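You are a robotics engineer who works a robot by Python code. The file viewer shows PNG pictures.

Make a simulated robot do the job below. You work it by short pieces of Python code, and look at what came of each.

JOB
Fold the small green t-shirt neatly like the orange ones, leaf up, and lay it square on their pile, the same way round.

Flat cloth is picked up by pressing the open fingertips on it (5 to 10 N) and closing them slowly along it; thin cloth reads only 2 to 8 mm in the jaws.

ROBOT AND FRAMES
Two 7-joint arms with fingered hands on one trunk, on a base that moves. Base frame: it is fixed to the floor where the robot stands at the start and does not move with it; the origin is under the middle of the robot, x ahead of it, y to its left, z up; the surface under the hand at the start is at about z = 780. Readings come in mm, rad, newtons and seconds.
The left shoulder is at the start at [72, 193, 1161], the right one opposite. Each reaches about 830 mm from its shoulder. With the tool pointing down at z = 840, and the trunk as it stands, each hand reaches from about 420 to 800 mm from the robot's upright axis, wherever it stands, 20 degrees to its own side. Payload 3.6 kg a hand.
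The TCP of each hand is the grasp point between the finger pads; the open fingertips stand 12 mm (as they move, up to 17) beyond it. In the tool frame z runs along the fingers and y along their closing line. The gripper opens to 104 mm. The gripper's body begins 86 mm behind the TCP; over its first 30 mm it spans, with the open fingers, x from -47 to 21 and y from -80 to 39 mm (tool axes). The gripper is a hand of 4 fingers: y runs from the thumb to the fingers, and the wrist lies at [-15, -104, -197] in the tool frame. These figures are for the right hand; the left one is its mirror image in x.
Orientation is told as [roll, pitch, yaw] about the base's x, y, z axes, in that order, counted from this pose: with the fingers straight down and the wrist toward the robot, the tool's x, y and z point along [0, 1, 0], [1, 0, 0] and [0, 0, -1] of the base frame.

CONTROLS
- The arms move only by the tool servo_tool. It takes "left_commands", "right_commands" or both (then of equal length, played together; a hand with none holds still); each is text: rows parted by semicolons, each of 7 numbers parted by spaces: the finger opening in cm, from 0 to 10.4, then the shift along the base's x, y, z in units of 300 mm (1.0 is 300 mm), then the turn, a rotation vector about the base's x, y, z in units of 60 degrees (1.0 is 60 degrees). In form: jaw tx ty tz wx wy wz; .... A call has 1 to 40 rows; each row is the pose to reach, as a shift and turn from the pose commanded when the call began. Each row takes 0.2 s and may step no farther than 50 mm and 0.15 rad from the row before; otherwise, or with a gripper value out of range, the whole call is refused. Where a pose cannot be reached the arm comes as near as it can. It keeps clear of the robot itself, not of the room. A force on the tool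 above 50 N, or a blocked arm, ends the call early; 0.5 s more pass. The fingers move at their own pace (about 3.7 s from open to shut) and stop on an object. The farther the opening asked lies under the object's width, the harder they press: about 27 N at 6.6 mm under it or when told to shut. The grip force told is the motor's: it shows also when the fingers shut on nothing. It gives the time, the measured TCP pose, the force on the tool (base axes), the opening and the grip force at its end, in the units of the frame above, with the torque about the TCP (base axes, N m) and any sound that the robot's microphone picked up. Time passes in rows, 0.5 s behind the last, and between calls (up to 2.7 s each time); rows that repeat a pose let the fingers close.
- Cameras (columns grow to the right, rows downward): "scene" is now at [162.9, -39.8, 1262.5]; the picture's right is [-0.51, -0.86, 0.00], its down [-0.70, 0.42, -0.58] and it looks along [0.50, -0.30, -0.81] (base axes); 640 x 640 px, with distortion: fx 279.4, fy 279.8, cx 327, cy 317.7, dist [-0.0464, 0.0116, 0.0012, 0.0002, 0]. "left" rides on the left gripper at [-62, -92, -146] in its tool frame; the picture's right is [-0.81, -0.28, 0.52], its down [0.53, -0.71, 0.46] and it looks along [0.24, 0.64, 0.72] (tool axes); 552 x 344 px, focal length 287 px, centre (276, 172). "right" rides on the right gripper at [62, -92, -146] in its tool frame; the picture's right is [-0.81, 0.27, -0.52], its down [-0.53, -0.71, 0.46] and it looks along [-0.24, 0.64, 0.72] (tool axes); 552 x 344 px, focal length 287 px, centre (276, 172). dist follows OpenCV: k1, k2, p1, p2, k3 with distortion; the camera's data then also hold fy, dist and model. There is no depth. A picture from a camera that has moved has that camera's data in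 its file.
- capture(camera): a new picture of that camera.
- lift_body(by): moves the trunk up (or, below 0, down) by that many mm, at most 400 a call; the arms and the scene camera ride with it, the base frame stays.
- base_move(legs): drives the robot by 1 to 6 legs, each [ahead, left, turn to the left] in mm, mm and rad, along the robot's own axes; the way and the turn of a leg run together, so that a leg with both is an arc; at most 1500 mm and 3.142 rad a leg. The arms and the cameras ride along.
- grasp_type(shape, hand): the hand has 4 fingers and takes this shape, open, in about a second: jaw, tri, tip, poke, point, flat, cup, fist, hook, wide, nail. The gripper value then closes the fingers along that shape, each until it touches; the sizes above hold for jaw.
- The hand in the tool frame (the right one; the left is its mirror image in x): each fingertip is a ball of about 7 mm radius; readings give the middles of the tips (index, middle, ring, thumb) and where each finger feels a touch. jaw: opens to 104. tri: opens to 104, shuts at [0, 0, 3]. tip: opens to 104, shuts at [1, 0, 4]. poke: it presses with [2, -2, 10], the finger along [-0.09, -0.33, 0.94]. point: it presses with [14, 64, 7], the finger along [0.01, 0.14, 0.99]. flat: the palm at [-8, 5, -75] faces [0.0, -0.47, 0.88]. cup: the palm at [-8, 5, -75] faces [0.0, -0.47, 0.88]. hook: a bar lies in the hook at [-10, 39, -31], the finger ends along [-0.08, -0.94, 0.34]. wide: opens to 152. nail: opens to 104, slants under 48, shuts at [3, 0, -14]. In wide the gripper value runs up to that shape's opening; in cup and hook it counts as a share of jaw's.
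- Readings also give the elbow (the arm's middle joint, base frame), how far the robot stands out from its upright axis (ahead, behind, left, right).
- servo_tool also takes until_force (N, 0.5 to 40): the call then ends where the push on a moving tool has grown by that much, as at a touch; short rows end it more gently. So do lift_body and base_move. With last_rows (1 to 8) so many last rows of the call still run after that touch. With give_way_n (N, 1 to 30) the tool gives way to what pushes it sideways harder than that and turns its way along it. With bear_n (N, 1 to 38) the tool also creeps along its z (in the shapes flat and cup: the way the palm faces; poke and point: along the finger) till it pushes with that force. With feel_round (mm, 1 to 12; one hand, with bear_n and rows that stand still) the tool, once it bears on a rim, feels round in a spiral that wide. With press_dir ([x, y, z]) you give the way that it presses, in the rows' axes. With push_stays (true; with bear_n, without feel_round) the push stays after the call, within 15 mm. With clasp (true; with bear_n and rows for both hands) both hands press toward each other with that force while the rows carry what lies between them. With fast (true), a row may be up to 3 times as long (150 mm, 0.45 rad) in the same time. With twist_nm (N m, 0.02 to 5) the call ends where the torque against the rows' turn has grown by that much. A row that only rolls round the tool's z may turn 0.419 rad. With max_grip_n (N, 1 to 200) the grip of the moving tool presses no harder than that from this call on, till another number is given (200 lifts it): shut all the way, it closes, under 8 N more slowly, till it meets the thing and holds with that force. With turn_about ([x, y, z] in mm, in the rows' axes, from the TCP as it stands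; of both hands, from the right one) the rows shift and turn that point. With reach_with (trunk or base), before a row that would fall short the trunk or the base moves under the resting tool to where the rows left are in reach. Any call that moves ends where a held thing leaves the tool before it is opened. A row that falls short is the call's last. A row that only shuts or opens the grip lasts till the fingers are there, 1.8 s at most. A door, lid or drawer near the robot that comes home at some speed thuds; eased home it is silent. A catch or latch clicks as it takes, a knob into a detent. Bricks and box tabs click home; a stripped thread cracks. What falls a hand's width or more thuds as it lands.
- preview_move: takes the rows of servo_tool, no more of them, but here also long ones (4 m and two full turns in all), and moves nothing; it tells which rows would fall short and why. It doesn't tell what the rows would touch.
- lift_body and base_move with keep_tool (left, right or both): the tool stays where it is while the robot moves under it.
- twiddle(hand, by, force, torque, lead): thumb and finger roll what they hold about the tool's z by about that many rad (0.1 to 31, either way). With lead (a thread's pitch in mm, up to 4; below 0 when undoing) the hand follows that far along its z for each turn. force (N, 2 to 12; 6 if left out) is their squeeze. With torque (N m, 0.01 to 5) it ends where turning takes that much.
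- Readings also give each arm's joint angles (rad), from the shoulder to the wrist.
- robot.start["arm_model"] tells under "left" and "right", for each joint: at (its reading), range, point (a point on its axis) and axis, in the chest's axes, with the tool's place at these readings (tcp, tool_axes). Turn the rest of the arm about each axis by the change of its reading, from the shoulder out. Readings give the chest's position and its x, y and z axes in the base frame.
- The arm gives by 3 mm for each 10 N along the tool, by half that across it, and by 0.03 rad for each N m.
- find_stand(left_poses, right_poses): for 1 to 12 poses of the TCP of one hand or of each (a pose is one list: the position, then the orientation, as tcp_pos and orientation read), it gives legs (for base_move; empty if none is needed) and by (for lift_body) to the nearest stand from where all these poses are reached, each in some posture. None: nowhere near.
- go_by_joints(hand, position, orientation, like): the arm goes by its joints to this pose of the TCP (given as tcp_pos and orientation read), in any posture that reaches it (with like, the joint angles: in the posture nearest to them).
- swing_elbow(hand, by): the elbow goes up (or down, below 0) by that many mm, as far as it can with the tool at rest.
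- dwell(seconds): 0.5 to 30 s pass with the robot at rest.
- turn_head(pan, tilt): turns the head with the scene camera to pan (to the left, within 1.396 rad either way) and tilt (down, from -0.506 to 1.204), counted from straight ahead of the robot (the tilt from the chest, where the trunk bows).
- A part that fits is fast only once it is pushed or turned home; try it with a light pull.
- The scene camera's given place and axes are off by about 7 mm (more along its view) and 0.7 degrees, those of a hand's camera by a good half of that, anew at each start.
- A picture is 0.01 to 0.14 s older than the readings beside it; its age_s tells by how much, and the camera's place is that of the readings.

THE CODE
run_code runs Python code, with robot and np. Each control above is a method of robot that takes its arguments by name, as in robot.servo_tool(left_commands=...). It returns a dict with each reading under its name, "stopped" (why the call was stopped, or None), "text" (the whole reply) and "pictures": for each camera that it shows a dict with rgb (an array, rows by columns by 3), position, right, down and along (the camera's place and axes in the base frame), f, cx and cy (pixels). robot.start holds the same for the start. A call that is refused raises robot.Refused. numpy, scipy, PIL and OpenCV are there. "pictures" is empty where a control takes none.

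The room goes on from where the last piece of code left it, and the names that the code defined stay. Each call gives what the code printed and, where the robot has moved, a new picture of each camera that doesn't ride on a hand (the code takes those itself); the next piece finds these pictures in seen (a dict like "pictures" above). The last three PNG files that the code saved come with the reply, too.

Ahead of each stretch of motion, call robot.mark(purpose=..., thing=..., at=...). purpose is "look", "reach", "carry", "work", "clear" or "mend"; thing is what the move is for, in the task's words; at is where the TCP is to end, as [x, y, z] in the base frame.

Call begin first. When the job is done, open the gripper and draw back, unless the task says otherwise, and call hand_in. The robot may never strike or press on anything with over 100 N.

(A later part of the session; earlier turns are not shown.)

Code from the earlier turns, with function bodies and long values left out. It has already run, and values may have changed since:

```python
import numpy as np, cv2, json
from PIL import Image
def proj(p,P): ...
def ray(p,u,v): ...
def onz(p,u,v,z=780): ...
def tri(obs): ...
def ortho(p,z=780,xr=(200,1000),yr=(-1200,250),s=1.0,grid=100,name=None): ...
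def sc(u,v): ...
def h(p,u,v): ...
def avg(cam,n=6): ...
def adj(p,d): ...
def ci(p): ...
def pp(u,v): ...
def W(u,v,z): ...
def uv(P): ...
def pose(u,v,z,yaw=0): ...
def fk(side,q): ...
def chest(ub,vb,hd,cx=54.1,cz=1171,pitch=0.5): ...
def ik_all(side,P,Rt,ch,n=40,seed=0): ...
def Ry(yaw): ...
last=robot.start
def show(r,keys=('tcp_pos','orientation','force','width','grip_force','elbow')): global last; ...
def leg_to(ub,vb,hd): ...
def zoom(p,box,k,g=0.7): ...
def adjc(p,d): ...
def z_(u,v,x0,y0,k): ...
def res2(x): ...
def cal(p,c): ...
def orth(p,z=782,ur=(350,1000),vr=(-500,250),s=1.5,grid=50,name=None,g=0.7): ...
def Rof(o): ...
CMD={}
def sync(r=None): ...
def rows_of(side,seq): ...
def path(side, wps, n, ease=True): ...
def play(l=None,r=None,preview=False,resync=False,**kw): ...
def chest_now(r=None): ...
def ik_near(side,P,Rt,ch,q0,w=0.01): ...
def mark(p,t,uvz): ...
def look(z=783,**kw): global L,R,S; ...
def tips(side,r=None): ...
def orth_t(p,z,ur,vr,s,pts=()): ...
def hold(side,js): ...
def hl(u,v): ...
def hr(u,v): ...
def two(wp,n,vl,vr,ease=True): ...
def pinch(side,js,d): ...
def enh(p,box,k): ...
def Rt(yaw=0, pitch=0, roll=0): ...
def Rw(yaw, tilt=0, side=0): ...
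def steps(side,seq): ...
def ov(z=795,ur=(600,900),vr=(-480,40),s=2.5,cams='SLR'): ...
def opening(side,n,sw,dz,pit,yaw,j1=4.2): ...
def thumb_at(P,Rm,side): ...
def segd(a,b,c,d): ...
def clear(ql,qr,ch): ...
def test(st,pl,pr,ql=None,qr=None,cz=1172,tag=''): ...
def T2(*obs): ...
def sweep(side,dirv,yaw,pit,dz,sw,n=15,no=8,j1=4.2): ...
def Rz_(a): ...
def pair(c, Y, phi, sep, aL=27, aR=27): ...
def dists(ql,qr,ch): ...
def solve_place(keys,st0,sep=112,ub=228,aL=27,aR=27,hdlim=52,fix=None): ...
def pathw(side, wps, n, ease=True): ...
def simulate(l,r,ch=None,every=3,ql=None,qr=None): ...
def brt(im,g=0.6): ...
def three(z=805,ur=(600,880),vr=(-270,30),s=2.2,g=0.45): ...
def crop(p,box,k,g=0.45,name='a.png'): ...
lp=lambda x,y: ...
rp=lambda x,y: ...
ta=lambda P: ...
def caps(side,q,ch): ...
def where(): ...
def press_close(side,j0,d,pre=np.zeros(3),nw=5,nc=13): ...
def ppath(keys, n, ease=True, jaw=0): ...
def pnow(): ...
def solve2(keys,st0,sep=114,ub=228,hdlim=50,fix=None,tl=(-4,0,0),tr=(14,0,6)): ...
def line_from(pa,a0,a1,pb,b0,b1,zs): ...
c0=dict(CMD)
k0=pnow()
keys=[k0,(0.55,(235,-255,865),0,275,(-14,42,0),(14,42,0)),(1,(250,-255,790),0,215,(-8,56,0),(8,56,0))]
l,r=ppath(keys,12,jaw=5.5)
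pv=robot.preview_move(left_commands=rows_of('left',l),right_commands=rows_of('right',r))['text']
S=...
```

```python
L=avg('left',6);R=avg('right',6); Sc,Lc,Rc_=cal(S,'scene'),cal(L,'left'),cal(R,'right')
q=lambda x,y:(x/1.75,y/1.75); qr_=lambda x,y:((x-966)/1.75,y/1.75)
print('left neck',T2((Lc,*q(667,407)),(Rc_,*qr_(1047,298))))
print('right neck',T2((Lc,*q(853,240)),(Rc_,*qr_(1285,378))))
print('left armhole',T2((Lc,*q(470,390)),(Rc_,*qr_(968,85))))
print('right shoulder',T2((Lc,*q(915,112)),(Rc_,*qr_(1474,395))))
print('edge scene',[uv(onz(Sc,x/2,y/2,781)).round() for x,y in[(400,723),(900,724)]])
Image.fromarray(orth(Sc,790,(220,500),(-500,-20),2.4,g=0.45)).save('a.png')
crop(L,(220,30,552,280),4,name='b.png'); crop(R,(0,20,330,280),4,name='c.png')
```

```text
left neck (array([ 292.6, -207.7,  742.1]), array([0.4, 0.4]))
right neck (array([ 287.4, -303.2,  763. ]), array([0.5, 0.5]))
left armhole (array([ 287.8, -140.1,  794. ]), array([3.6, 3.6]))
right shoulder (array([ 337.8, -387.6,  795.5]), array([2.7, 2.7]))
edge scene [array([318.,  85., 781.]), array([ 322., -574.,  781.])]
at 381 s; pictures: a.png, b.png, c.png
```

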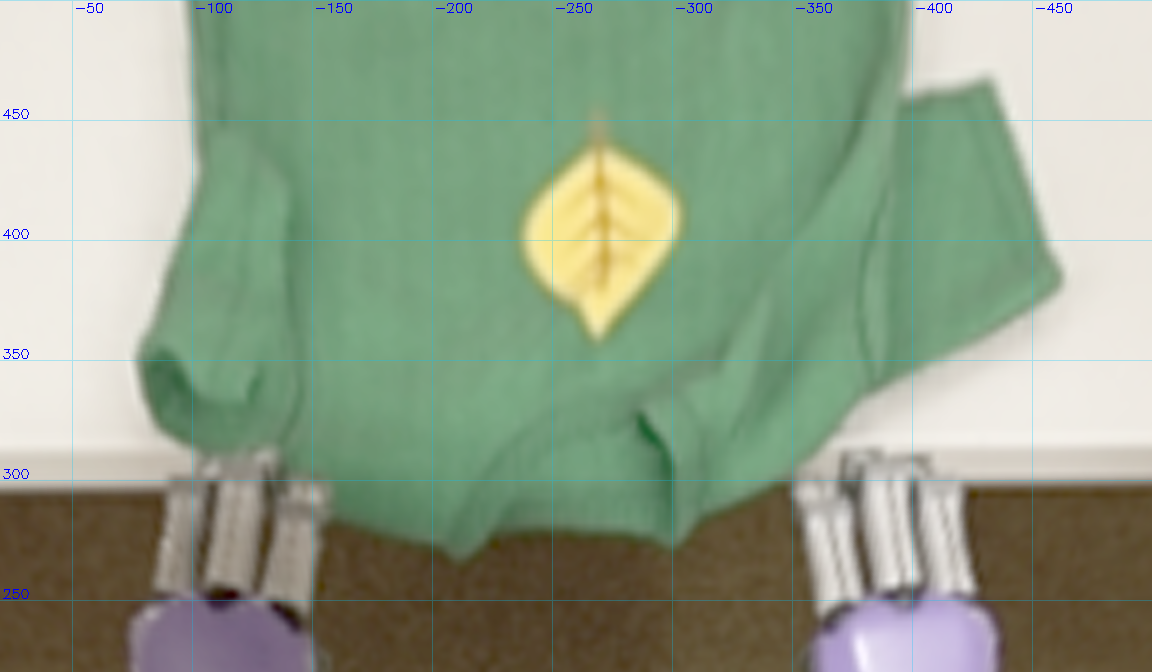

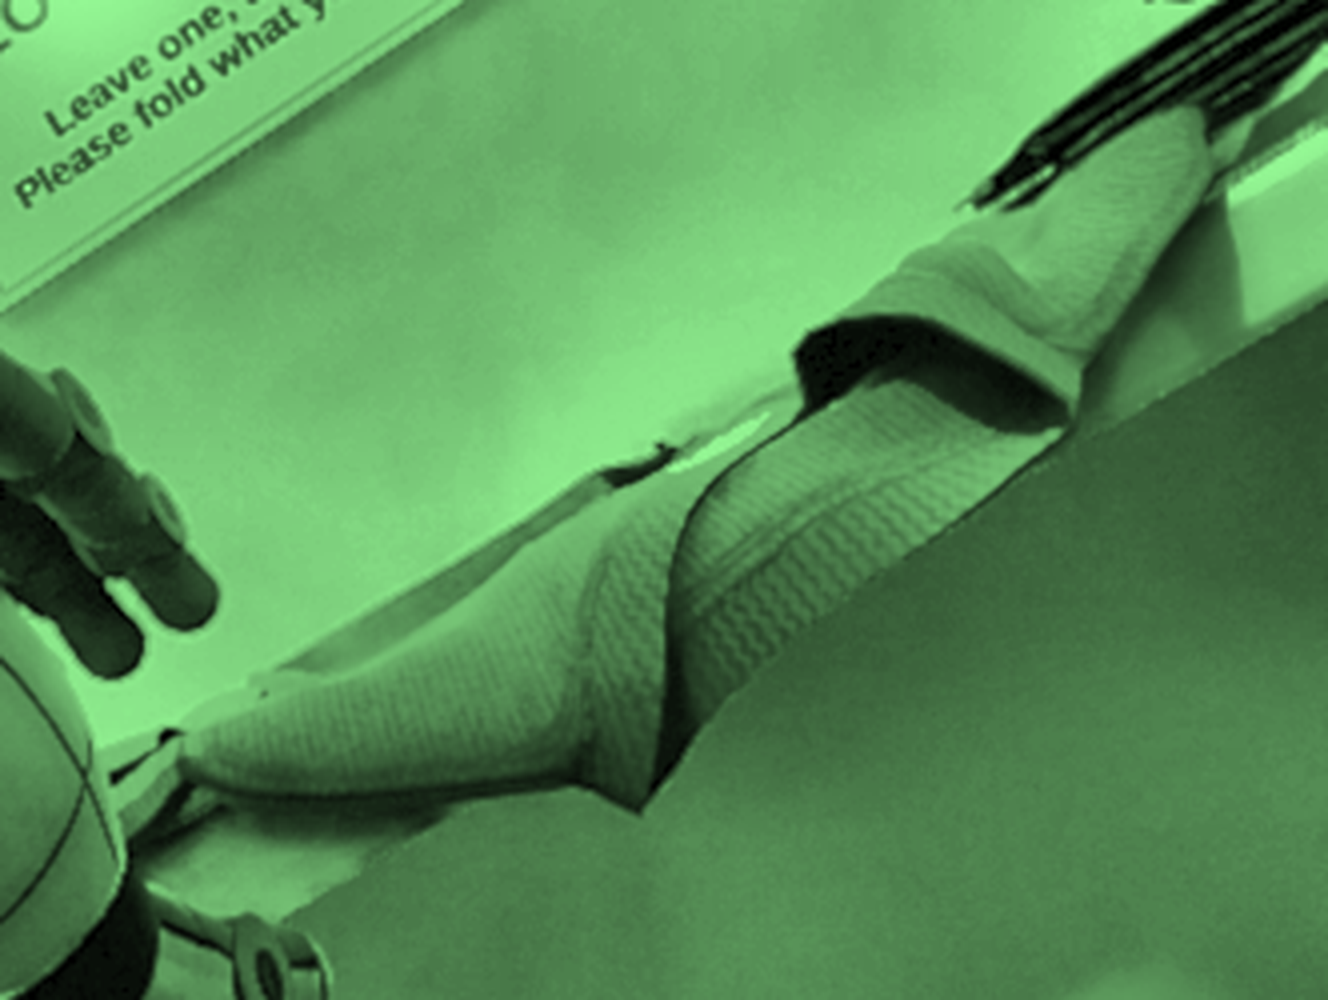

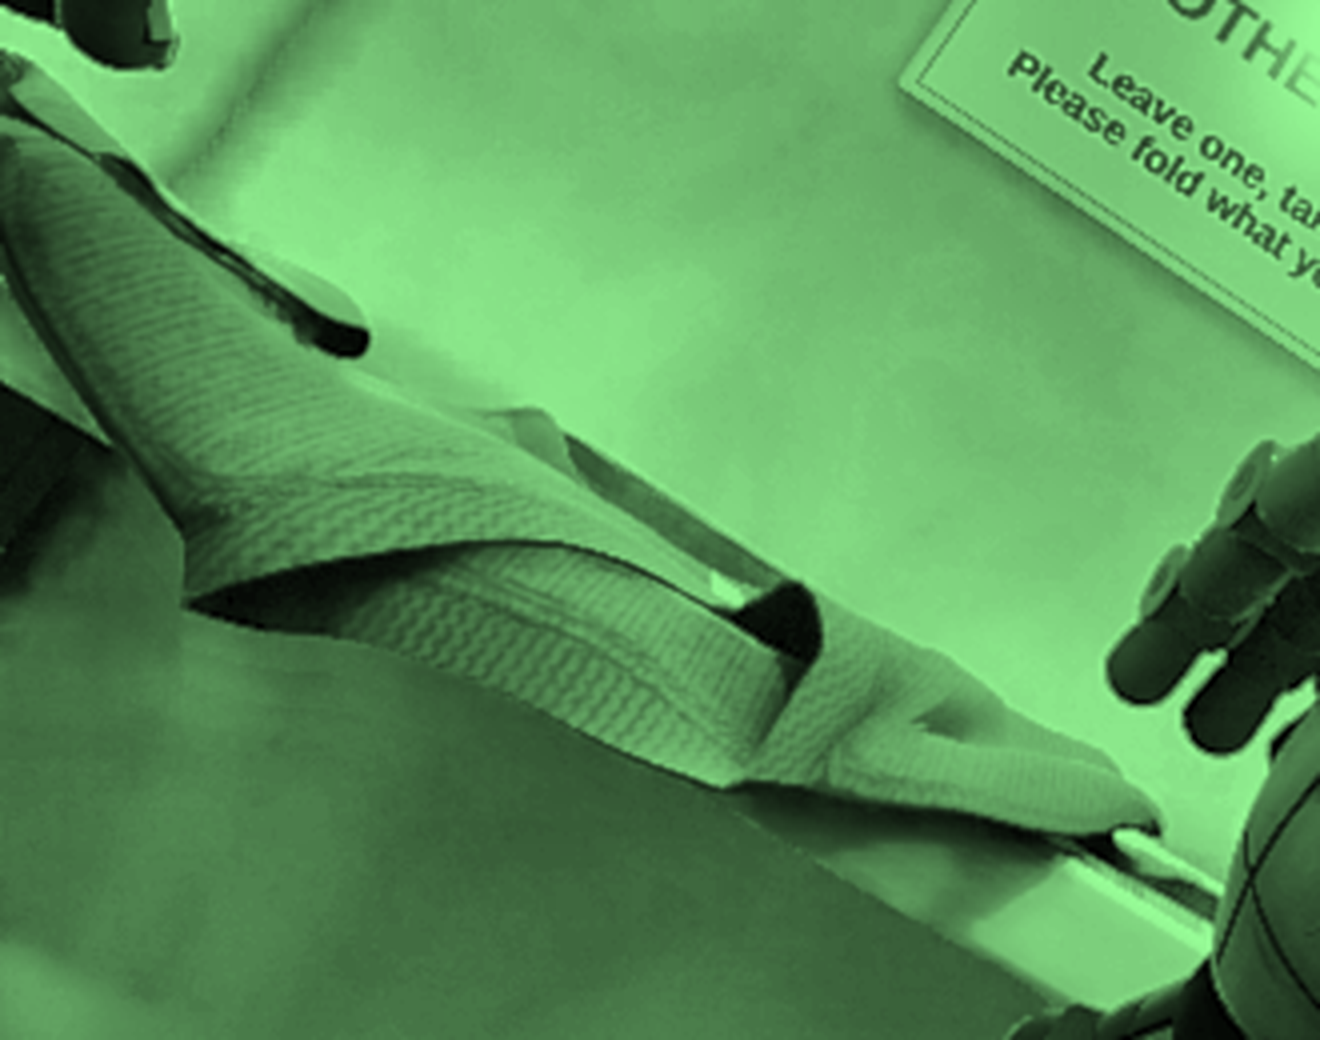

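```python
mark('mend','green t-shirt, draw the shoulders over the edge',(298,-258,760))
oL,oR=(-8,56,0),(8,56,0)
l=pathw('left',[(0,(0,0,0),oL,5.5),(0.3,(262,-158,784),oL,6.6),(0.72,(315,-166,781),oL,6.6),(1,(317,-166,764),oL,6.6)],10)
r=pathw('right',[(0,(0,0,0),oR,5.5),(0.3,(268,-355,784),oR,6.6),(0.72,(329,-348,782),oR,6.6),(1,(332,-348,764),oR,6.6)],10)
play(l,r); print(tips('left').round(),tips('right').round())
if not last['stopped']:
    f=np.r_[0,0,0,0,np.linspace(0,1,8)[1:]]
    l=[(W(317-18*a,-166+6*a,764),Rt(*oL),6.6) for a in f]; r=[(W(332-33*a,-348-10*a,764),Rt(*oR),6.6) for a in f]
    play(l,r,resync=True,bear_n=3,press_dir=[0,0,-1]); print(tips('left').round(),tips('right').round())
look(); S=avg('scene',8); Image.fromarray(orth(cal(S,'scene'),790,(220,500),(-500,-20),2.4,g=0.45)).save('a.png')
```

```text
t 383.3 stopped None
left uvz [ 316.3 -166.2  764.5] ori [0.002, -0.977, -0.386] F [-0.3, -0.2, -0.1] w 64.7 g 0.1 elb [ -46.   -0. 1008.] q [0.679, 0.288, -1.375, 0.834, -1.63, -1.023, 2.616]
right uvz [ 331.2 -347.4  764.8] ori [0.002, -0.977, -0.098] F [0.2, 1.2, 0.0] w 64.1 g 0.1 elb [ -59. -494.  998.] q [0.585, 0.23, -1.021, 0.773, -1.984, -0.878, 2.707]
robot x, y, heading [-259.5, -193.8, -0.235]; stands out [570.0, 260.0, 320.0, 320.0]; chest position [-253.9, -199.5, 1289.3]; 
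[[ 340. -175.  794.]
 [ 343. -159.  795.]
 [ 341. -141.  798.]
 [ 295. -163.  728.]] [[ 355. -338.  795.]
 [ 358. -355.  796.]
 [ 359. -372.  797.]
 [ 312. -350.  730.]]
t 386.0 stopped None
left uvz [ 298.4 -160.4  756.5] ori [0.002, -0.979, -0.386] F [0.4, -1.1, 3.4] w 67.3 g 0.1 elb [ -56.    6. 1005.] q [0.646, 0.305, -1.382, 0.85, -1.644, -1.056, 2.623]
right uvz [ 298.4 -357.4  756.9] ori [0.0, -0.981, -0.096] F [1.4, 1.2, 2.8] w 65.2 g 0.0 elb [ -84. -511.  993.] q [0.504, 0.288, -1.023, 0.869, -1.977, -0.915, 2.677]
robot x, y, heading [-259.5, -193.8, -0.235]; stands out [540.0, 260.0, 330.0, 340.0]; chest position [-254.2, -199.4, 1289.3]; 
[[ 323. -171.  788.]
 [ 325. -153.  787.]
 [ 324. -137.  791.]
 [ 278. -158.  720.]] [[ 323. -347.  789.]
 [ 327. -364.  789.]
 [ 325. -381.  791.]
 [ 279. -360.  722.]]
at 387 s; pictures: scene, h.png, s.png, a.png
```

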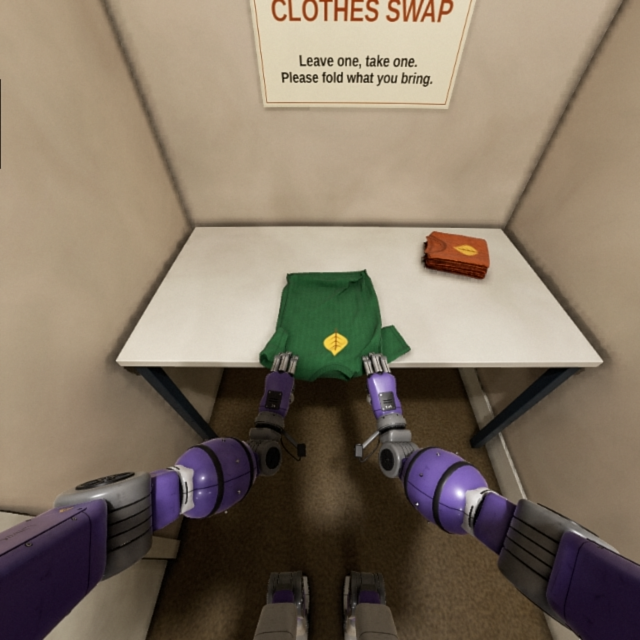

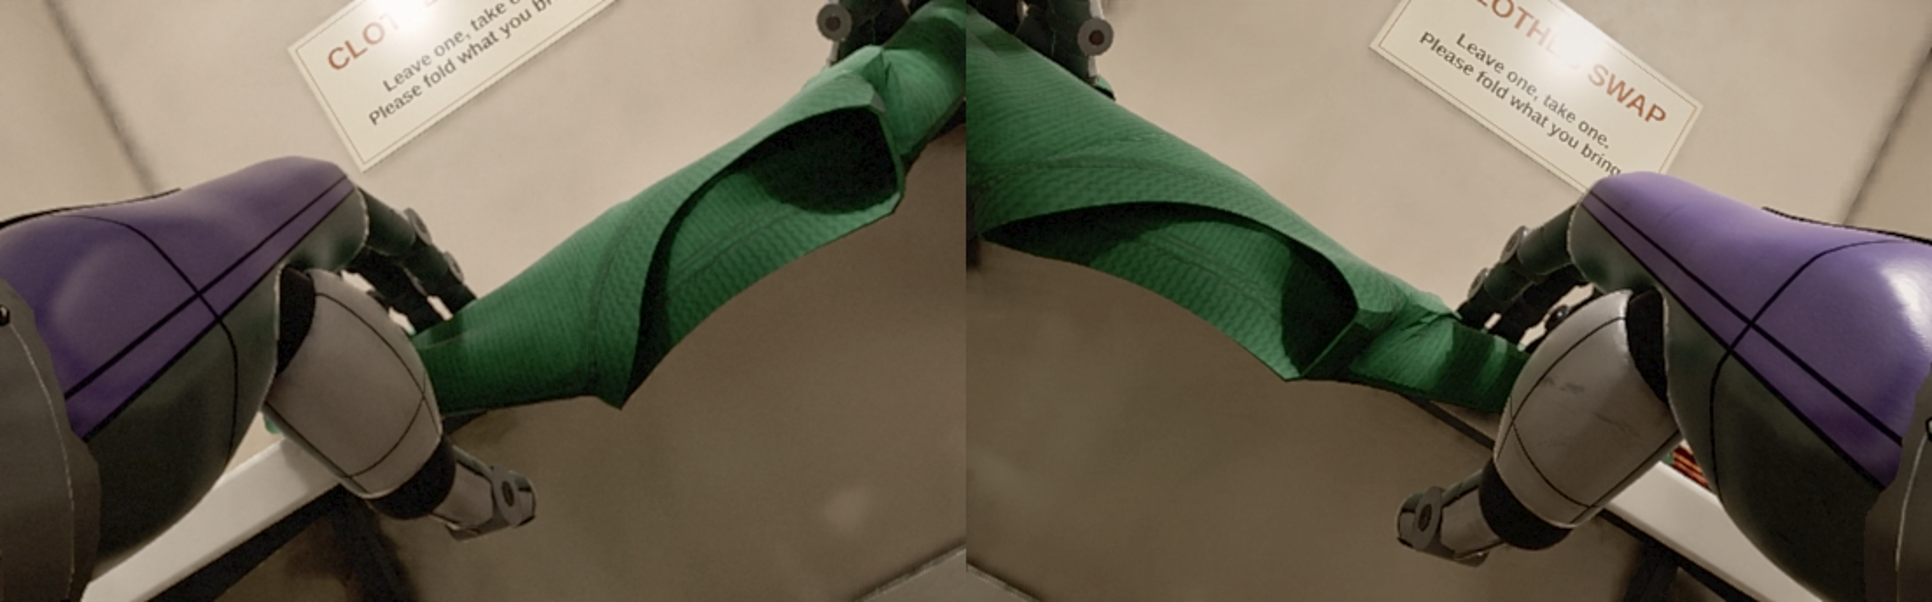

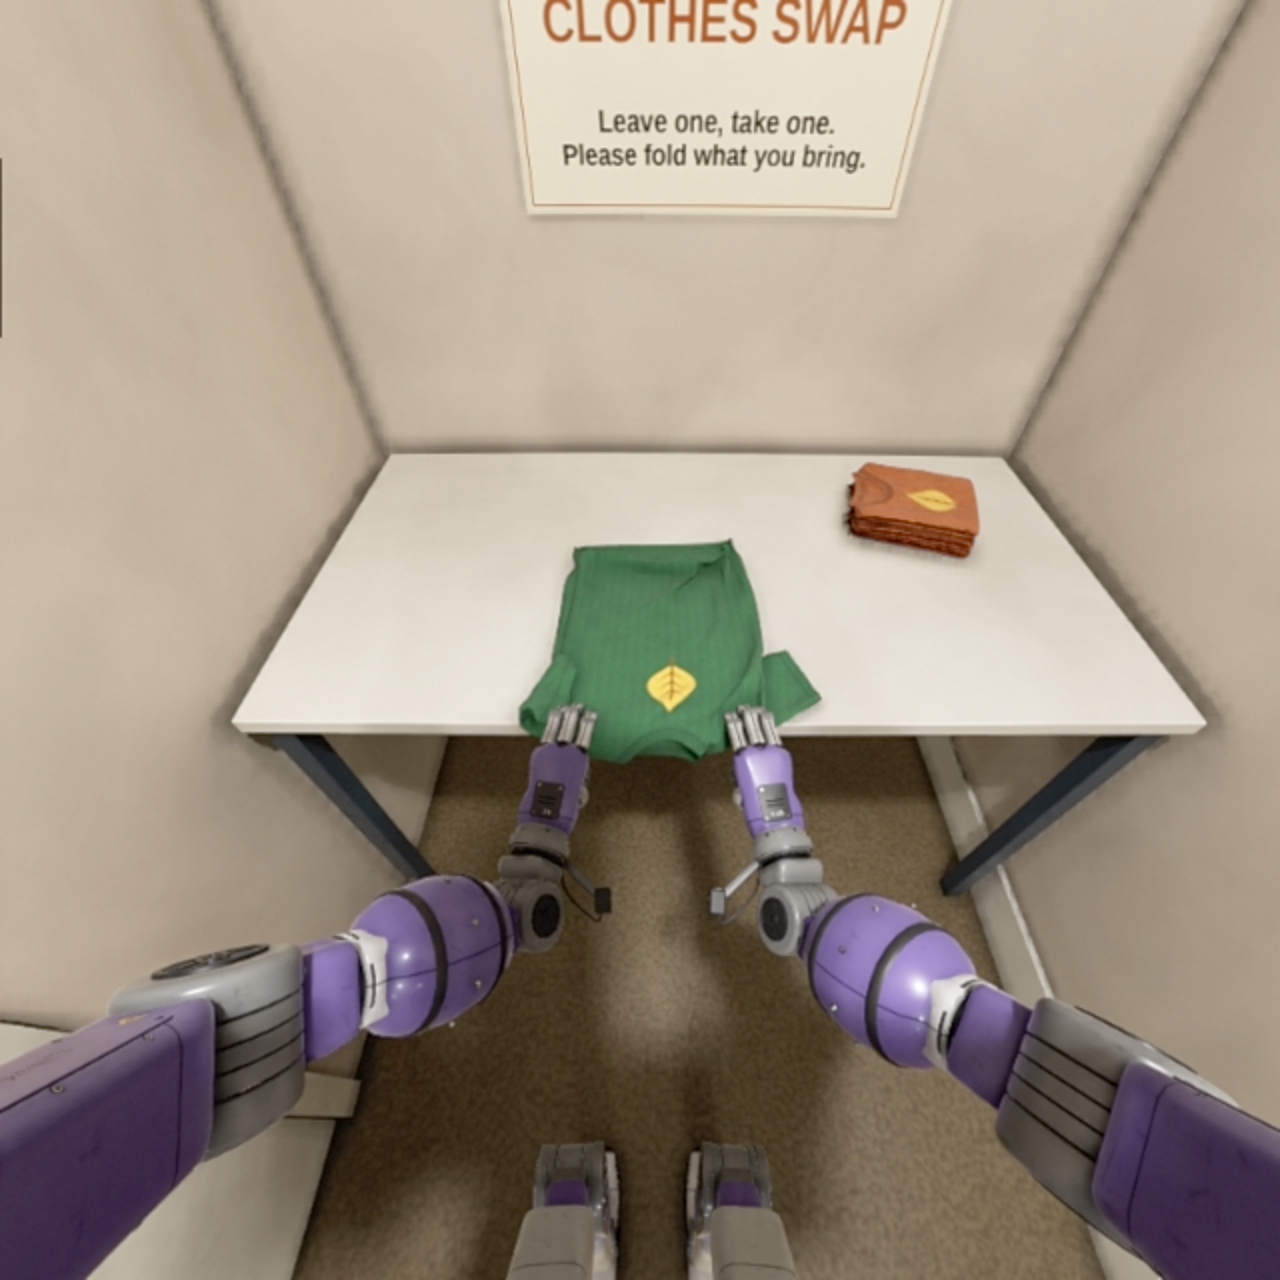

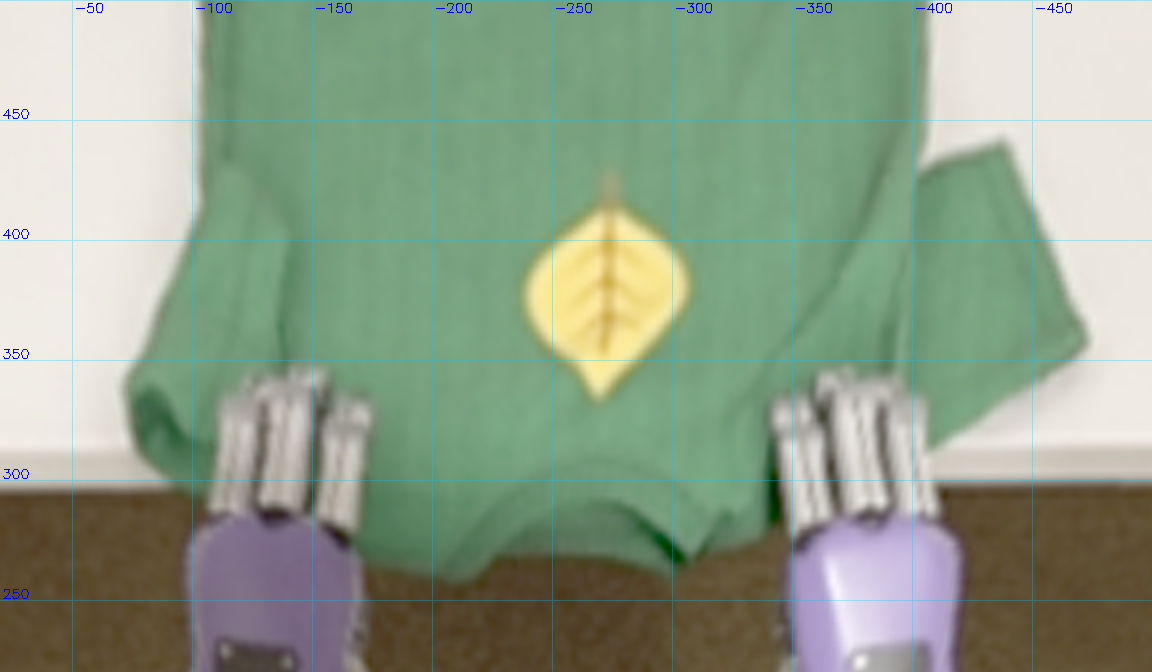

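```python
mark('mend','green t-shirt, clamp both shoulders',(302,-261,791))
def clampw(side,o,v,j0=6.6):
    return pathw(side,[(0,(0,0,0),o,j0),(0.14,(302,uv(CMD[side][0])[1],769),o,j0-0.3),(0.33,(315,v,774),o,5.0),(0.66,(310,v,791),o,2.5),(1,(302,v,792),o,0)],16,ease=False)
l=clampw('left',oL,-151); r=clampw('right',oR,-372); l+=[l[-1]]*2; r+=[r[-1]]*2
play(l,r); look(); print(tips('left').round(),tips('right').round())
```

```text
t 391.0 stopped None
left uvz [ 302.4 -150.7  790.8] ori [0.002, -0.977, -0.386] F [-0.3, -0.4, -0.1] w 5.2 g 27.4 elb [ -61.   45. 1015.] q [0.635, 0.435, -1.332, 1.107, -1.576, -1.0, 2.473]
right uvz [ 302.1 -372.5  790.7] ori [0.004, -0.976, -0.106] F [0.3, 0.9, 0.5] w 0.0 g 27.3 elb [-100. -546.  998.] q [0.45, 0.4, -0.951, 1.126, -1.887, -0.817, 2.529]
robot x, y, heading [-259.5, -193.8, -0.235]; stands out [530.0, 260.0, 370.0, 370.0]; chest position [-253.9, -199.4, 1289.3]; 
[[ 308. -165.  796.]
 [ 310. -140.  795.]
 [ 310. -124.  796.]
 [ 301. -153.  791.]] [[ 306. -365.  791.]
 [ 311. -383.  791.]
 [ 306. -400.  789.]
 [ 299. -373.  778.]]
at 392 s; pictures: scene, h.png, s.png
```

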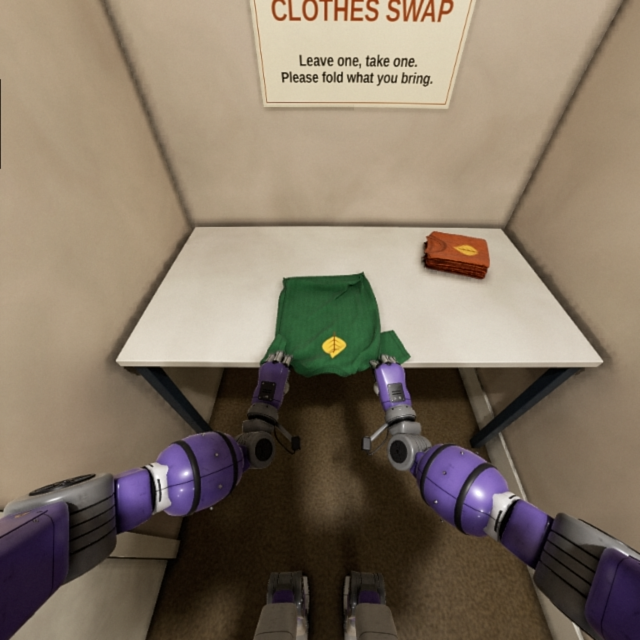

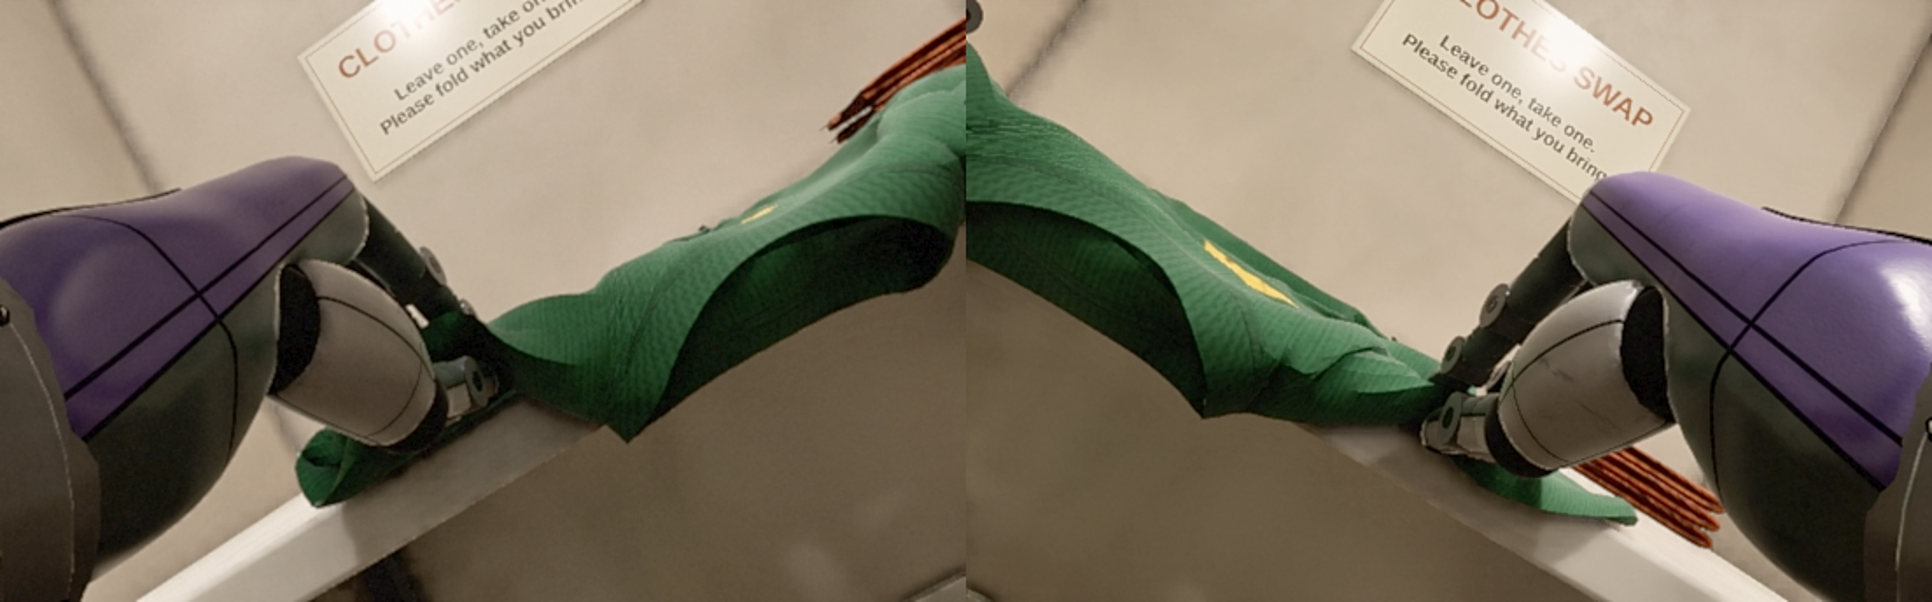

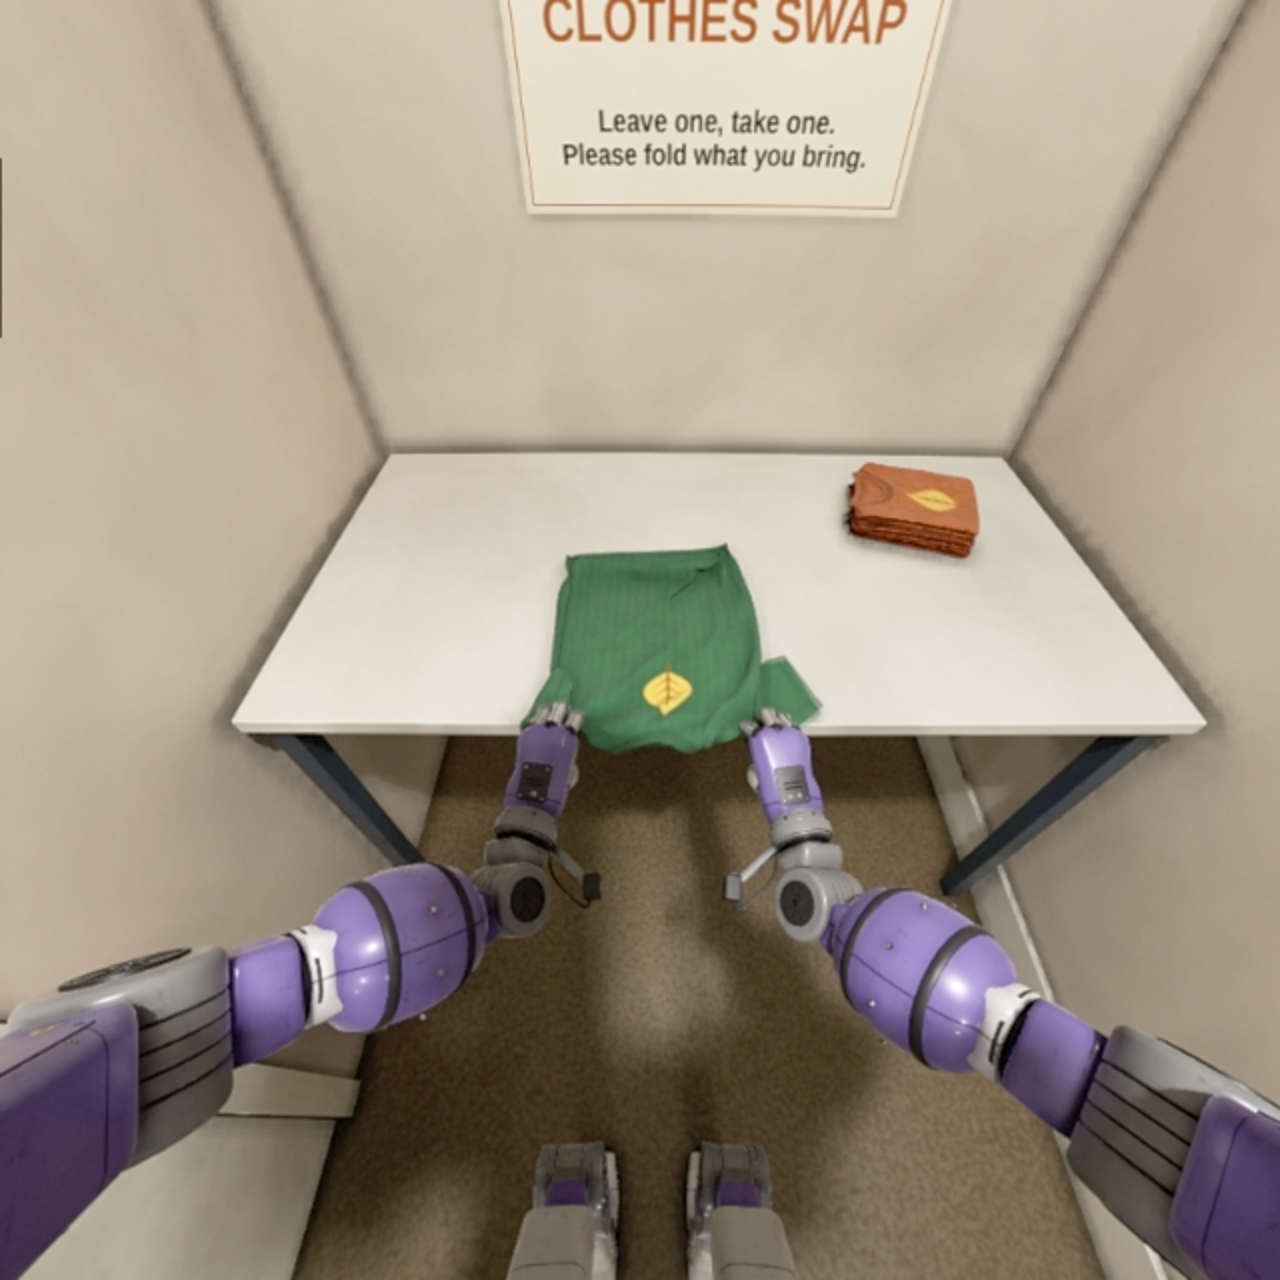

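```python
mark('mend','green t-shirt, lift it by the shoulders',(320,-258,900))
k0=pnow(); l,r=ppath([k0,(1,(322,-258,900),0,232,(-8,52,0),(8,52,0))],7)
play(l,r); look(); R=avg('right',6); crop(R,(190,130,370,300),6,name='a.png')
```

```text
t 394.1 stopped None
left uvz [ 321.8 -141.7  898.9] ori [0.005, -0.908, -0.382] F [-0.9, -0.6, -0.6] w 2.6 g 27.0 elb [ -63.  109. 1050.] q [0.668, 0.661, -1.192, 1.646, -1.164, -0.855, 1.977]
right uvz [ 321.7 -374.   897.7] ori [0.002, -0.909, -0.106] F [0.3, 1.3, 0.0] w 0.0 g 26.6 elb [-126. -577. 1004.] q [0.342, 0.49, -0.677, 1.649, -1.351, -0.518, 1.841]
robot x, y, heading [-259.5, -193.8, -0.235]; stands out [550.0, 260.0, 440.0, 400.0]; chest position [-254.0, -199.3, 1289.4];
at 395 s; pictures: scene, h.png, s.png, a.png
```

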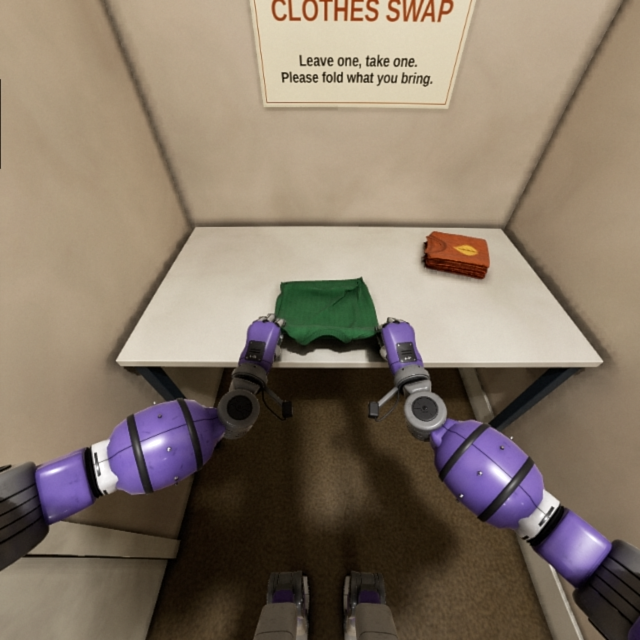

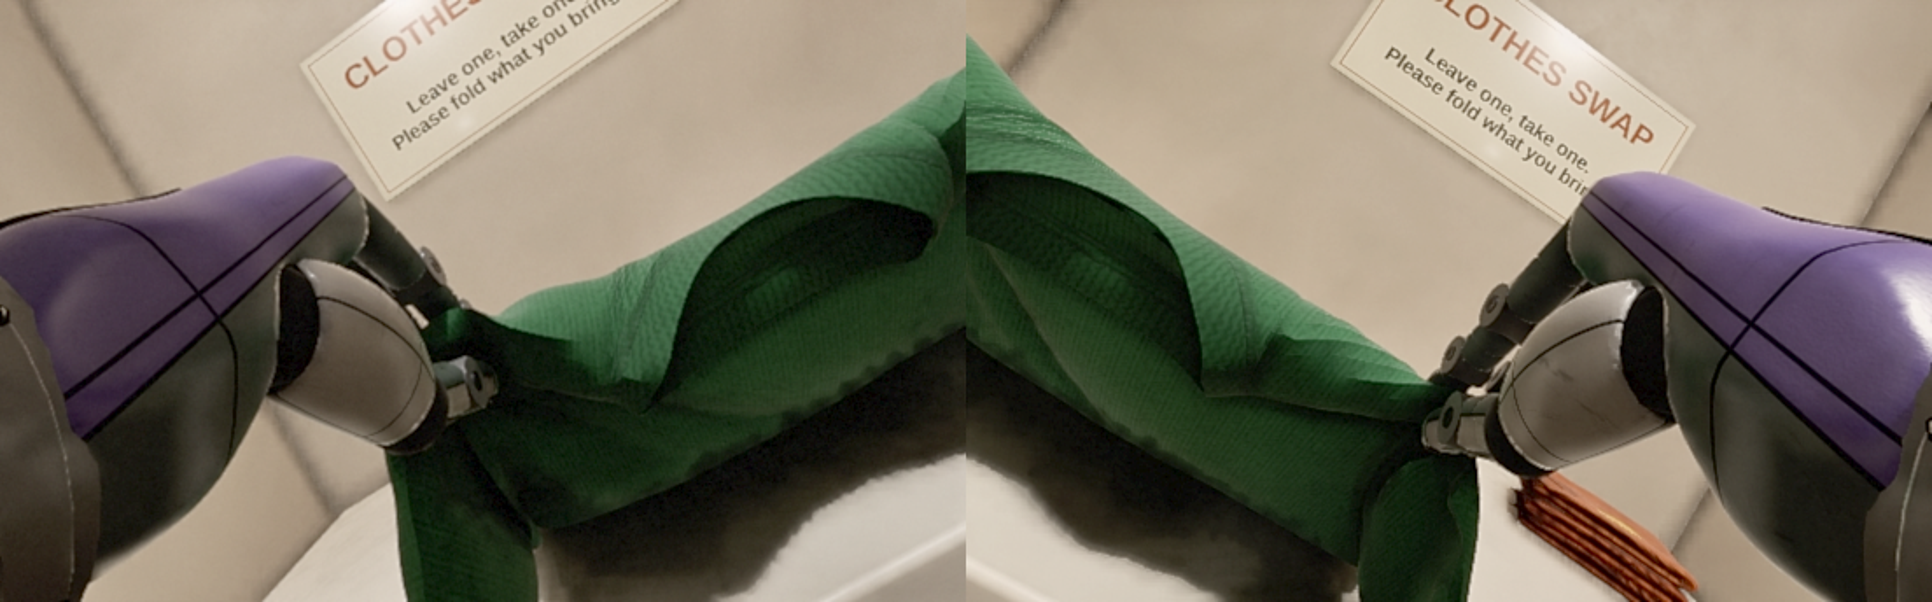

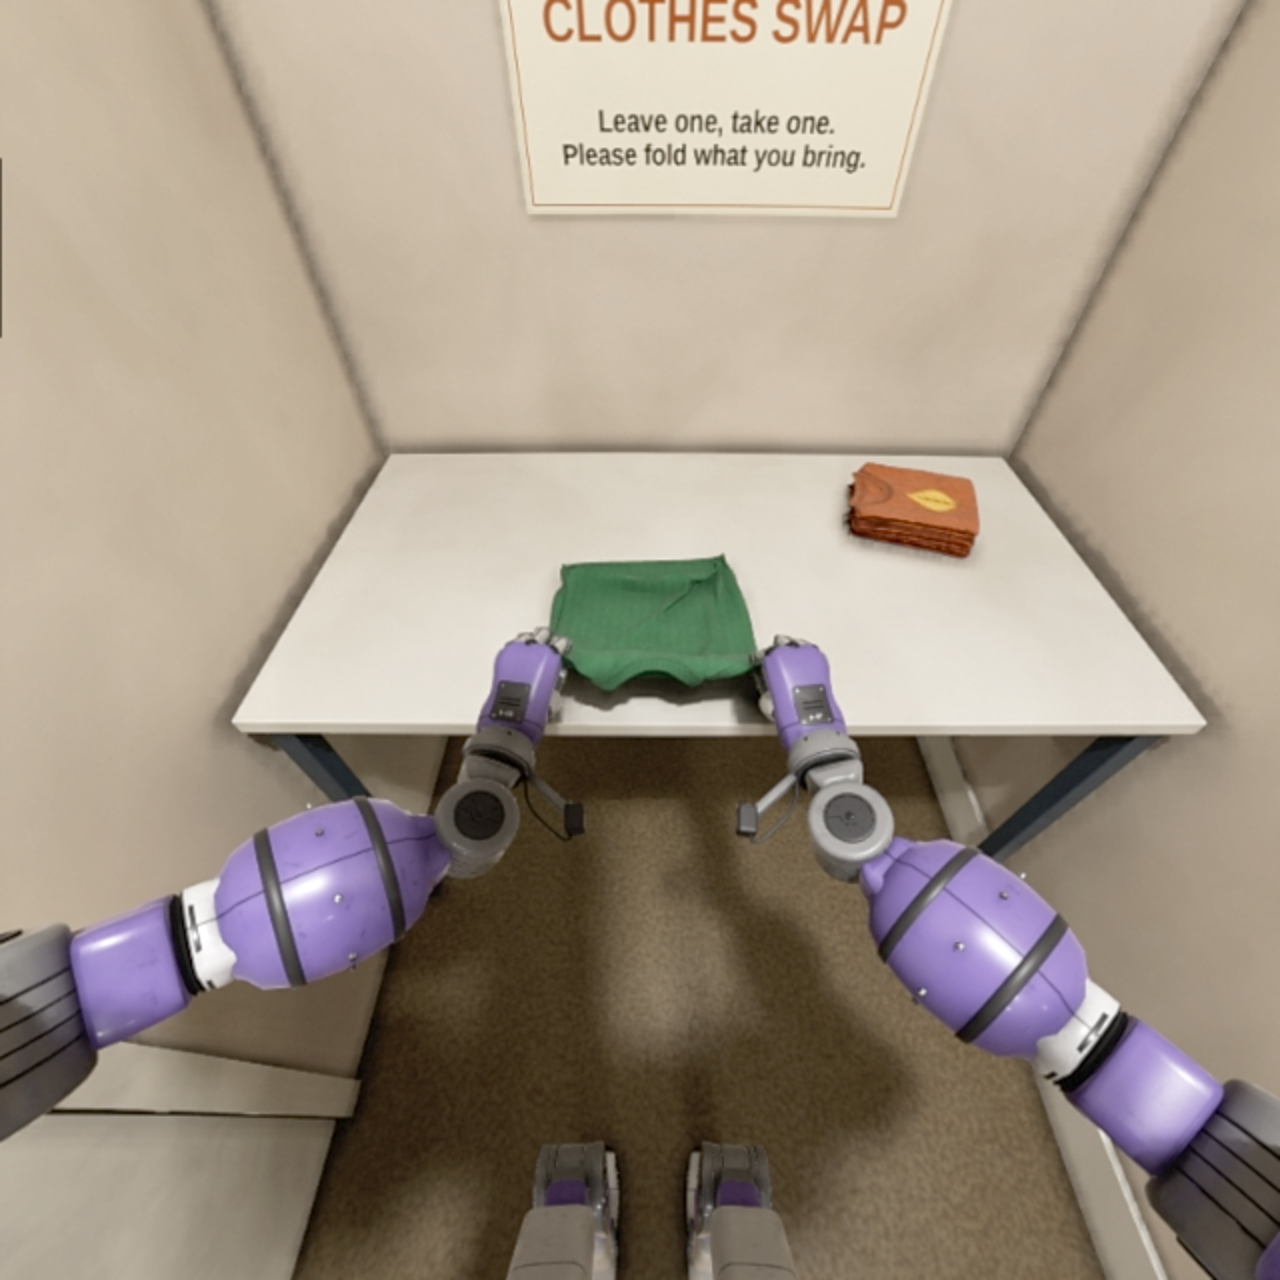

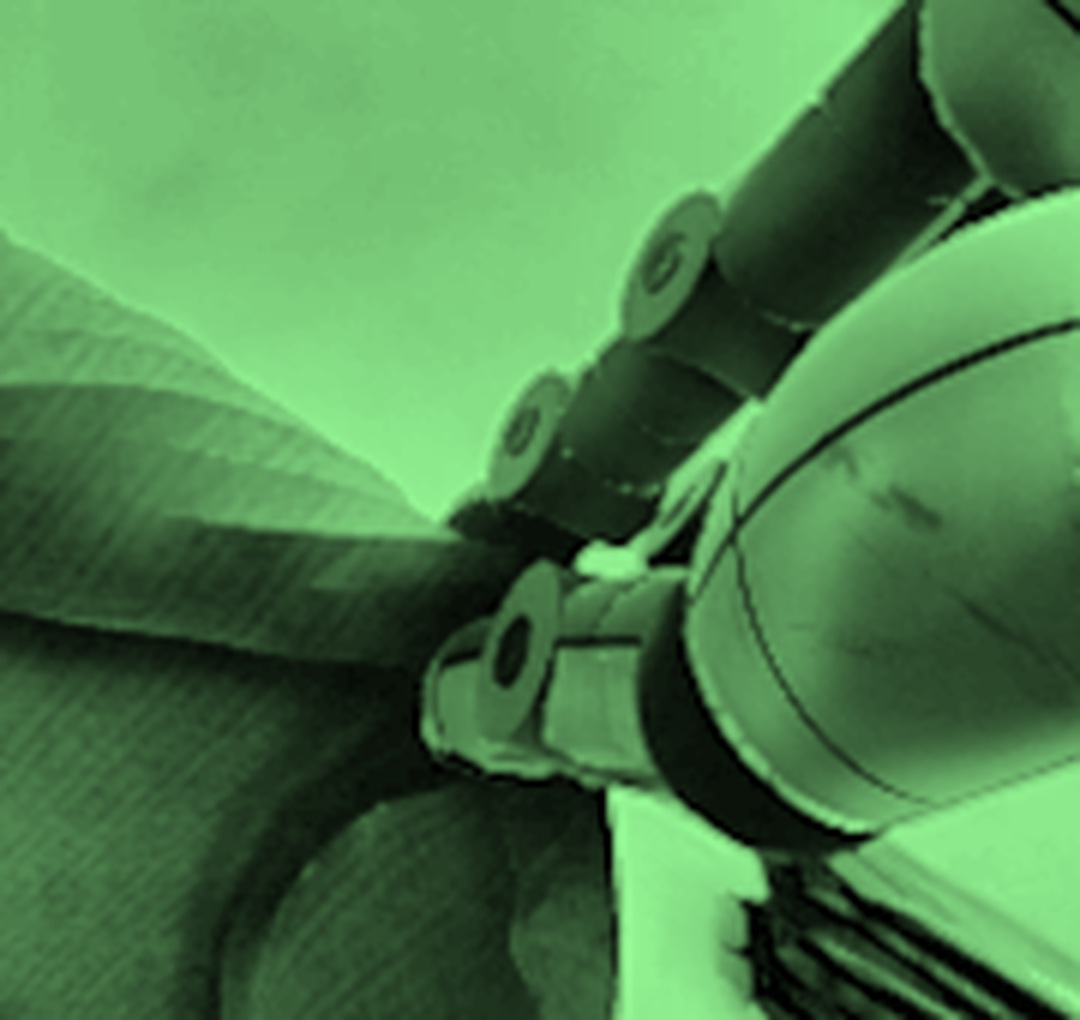

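```python
k0=pnow(); print(k0)
keys=[k0,(0.45,(345,-256,1100),0,232,(-6,46,0),(6,46,0)),(0.75,(335,-254,1245),0,232,(-4,40,0),(4,40,0)),(1,(283,-254,1262),0,232,(-3,34,0),(3,34,0))]
l,r=ppath(keys,20); print(steps('left',l)); ql,qr=simulate(l,r,every=3); play(l,r,preview=True)
```

```text
(0, (np.float64(322.00000000000006), np.float64(-258.0), np.float64(900.0)), np.float64(0.0), 232.0, (np.float64(-8.0), np.float64(52.0), np.float64(-0.0)), (np.float64(8.0), np.float64(52.0), np.float64(0.0)))
(np.float64(37.85690401385534), 0.023940848041882623)
0 0.0 [ 0.7  0.7 -1.2  1.7 -1.1 -0.8  1.9] 0.0 [ 0.4  0.5 -0.7  1.7 -1.2 -0.5  1.7] arm-arm 122 cam/cam vl 169 vr -638 umax 372 zmin 896
3 0.0 [ 0.8  0.7 -1.2  1.8 -0.9 -0.9  1.7] 0.0 [ 0.5  0.6 -0.7  1.9 -0.9 -0.6  1.5] arm-arm 119 cam/cam vl 183 vr -660 umax 382 zmin 953
6 0.0 [ 0.9  0.8 -1.1  2.  -0.5 -1.   1.5] 0.0 [ 0.6  0.7 -0.8  2.  -0.5 -0.8  1.2] arm-arm 113 cam/cam vl 198 vr -682 umax 391 zmin 1001
9 0.0 [ 1.1  0.8 -1.1  2.2 -0.2 -1.1  1.3] 0.0 [ 0.9  0.7 -0.8  2.2 -0.2 -1.1  1. ] arm-arm 106 cam/cam vl 206 vr -689 umax 393 zmin 1037
12 0.0 [ 1.4  0.8 -1.   2.2  0.2 -1.4  1.1] 0.0 [ 1.2  0.7 -0.7  2.2  0.2 -1.4  0.9] arm-arm 97 cam/cam vl 200 vr -677 umax 388 zmin 1089
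15 0.0 [ 1.5  0.8 -0.9  2.3  0.4 -1.5  1.1] 0.0 [ 1.3  0.6 -0.7  2.3  0.3 -1.6  0.9] arm-arm 91 cam/cam vl 196 vr -669 umax 371 zmin 1110
18 0.0 [ 1.5  0.8 -0.9  2.3  0.5 -1.6  1.1] 0.0 [ 1.3  0.6 -0.6  2.3  0.4 -1.7  0.9] arm-arm 87 cam/cam vl 196 vr -667 umax 342 zmin 1119
19 0.0 [ 1.5  0.8 -0.9  2.4  0.5 -1.7  1.1] 0.0 [ 1.3  0.6 -0.6  2.4  0.4 -1.8  0.9] arm-arm 87 cam/cam vl 197 vr -666 umax 334 zmin 1121
every row is in reach
left fingertips at the last pose, as now bent (base frame): [[253.0, -210.0, 1264.0], [250.0, -192.0, 1262.0], [253.0, -177.0, 1262.0], [242.0, -204.0, 1262.0]]
right fingertips at the last pose, as now bent (base frame): [[194.0, -423.0, 1259.0], [184.0, -441.0, 1257.0], [180.0, -455.0, 1259.0], [181.0, -426.0, 1252.0]]
at 395 s; pictures: scene
```

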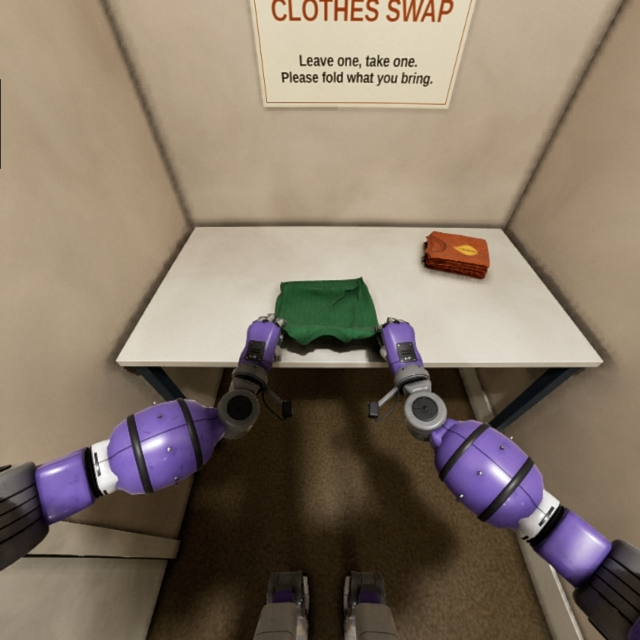

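```python
mark('mend','green t-shirt, hang it by the shoulders',(270,-254,1262))
keys=[k0,(0.45,(345,-256,1100),0,232,(-6,46,0),(6,46,0)),(0.72,(335,-254,1245),0,232,(-4,40,0),(4,40,0)),(1,(270,-254,1262),0,232,(-3,35,0),(3,35,0))]
l,r=ppath(keys,22)
pv=robot.preview_move(left_commands=rows_of('left',l),right_commands=rows_of('right',r))['text']; print(pv)
if pv.startswith('every'): play(l,r); look()
```

```text
every row is in reach
left fingertips at the last pose, as now bent (base frame): [[241.0, -207.0, 1264.0], [238.0, -188.0, 1262.0], [241.0, -174.0, 1262.0], [229.0, -200.0, 1262.0]]
right fingertips at the last pose, as now bent (base frame): [[181.0, -420.0, 1259.0], [172.0, -437.0, 1257.0], [168.0, -452.0, 1259.0], [168.0, -423.0, 1252.0]]
t 399.9 stopped None
left uvz [ 269.8 -137.6 1260.5] ori [0.0, -0.613, -0.295] F [-0.5, -0.6, -0.6] w 2.3 g 27.0 elb [  50.  142. 1225.] q [1.484, 0.777, -0.876, 2.416, 0.48, -1.689, 1.108]
right uvz [ 270.2 -370.6 1260.3] ori [0.0, -0.611, -0.192] F [0.5, 0.9, -0.4] w 0.0 g 26.7 elb [  64. -607. 1165.] q [1.267, 0.6, -0.616, 2.421, 0.36, -1.812, 0.867]
robot x, y, heading [-259.5, -193.8, -0.235]; stands out [500.0, 260.0, 470.0, 430.0]; chest position [-253.7, -199.5, 1289.1];
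at 402 s; pictures: scene, h.png, s.png
```

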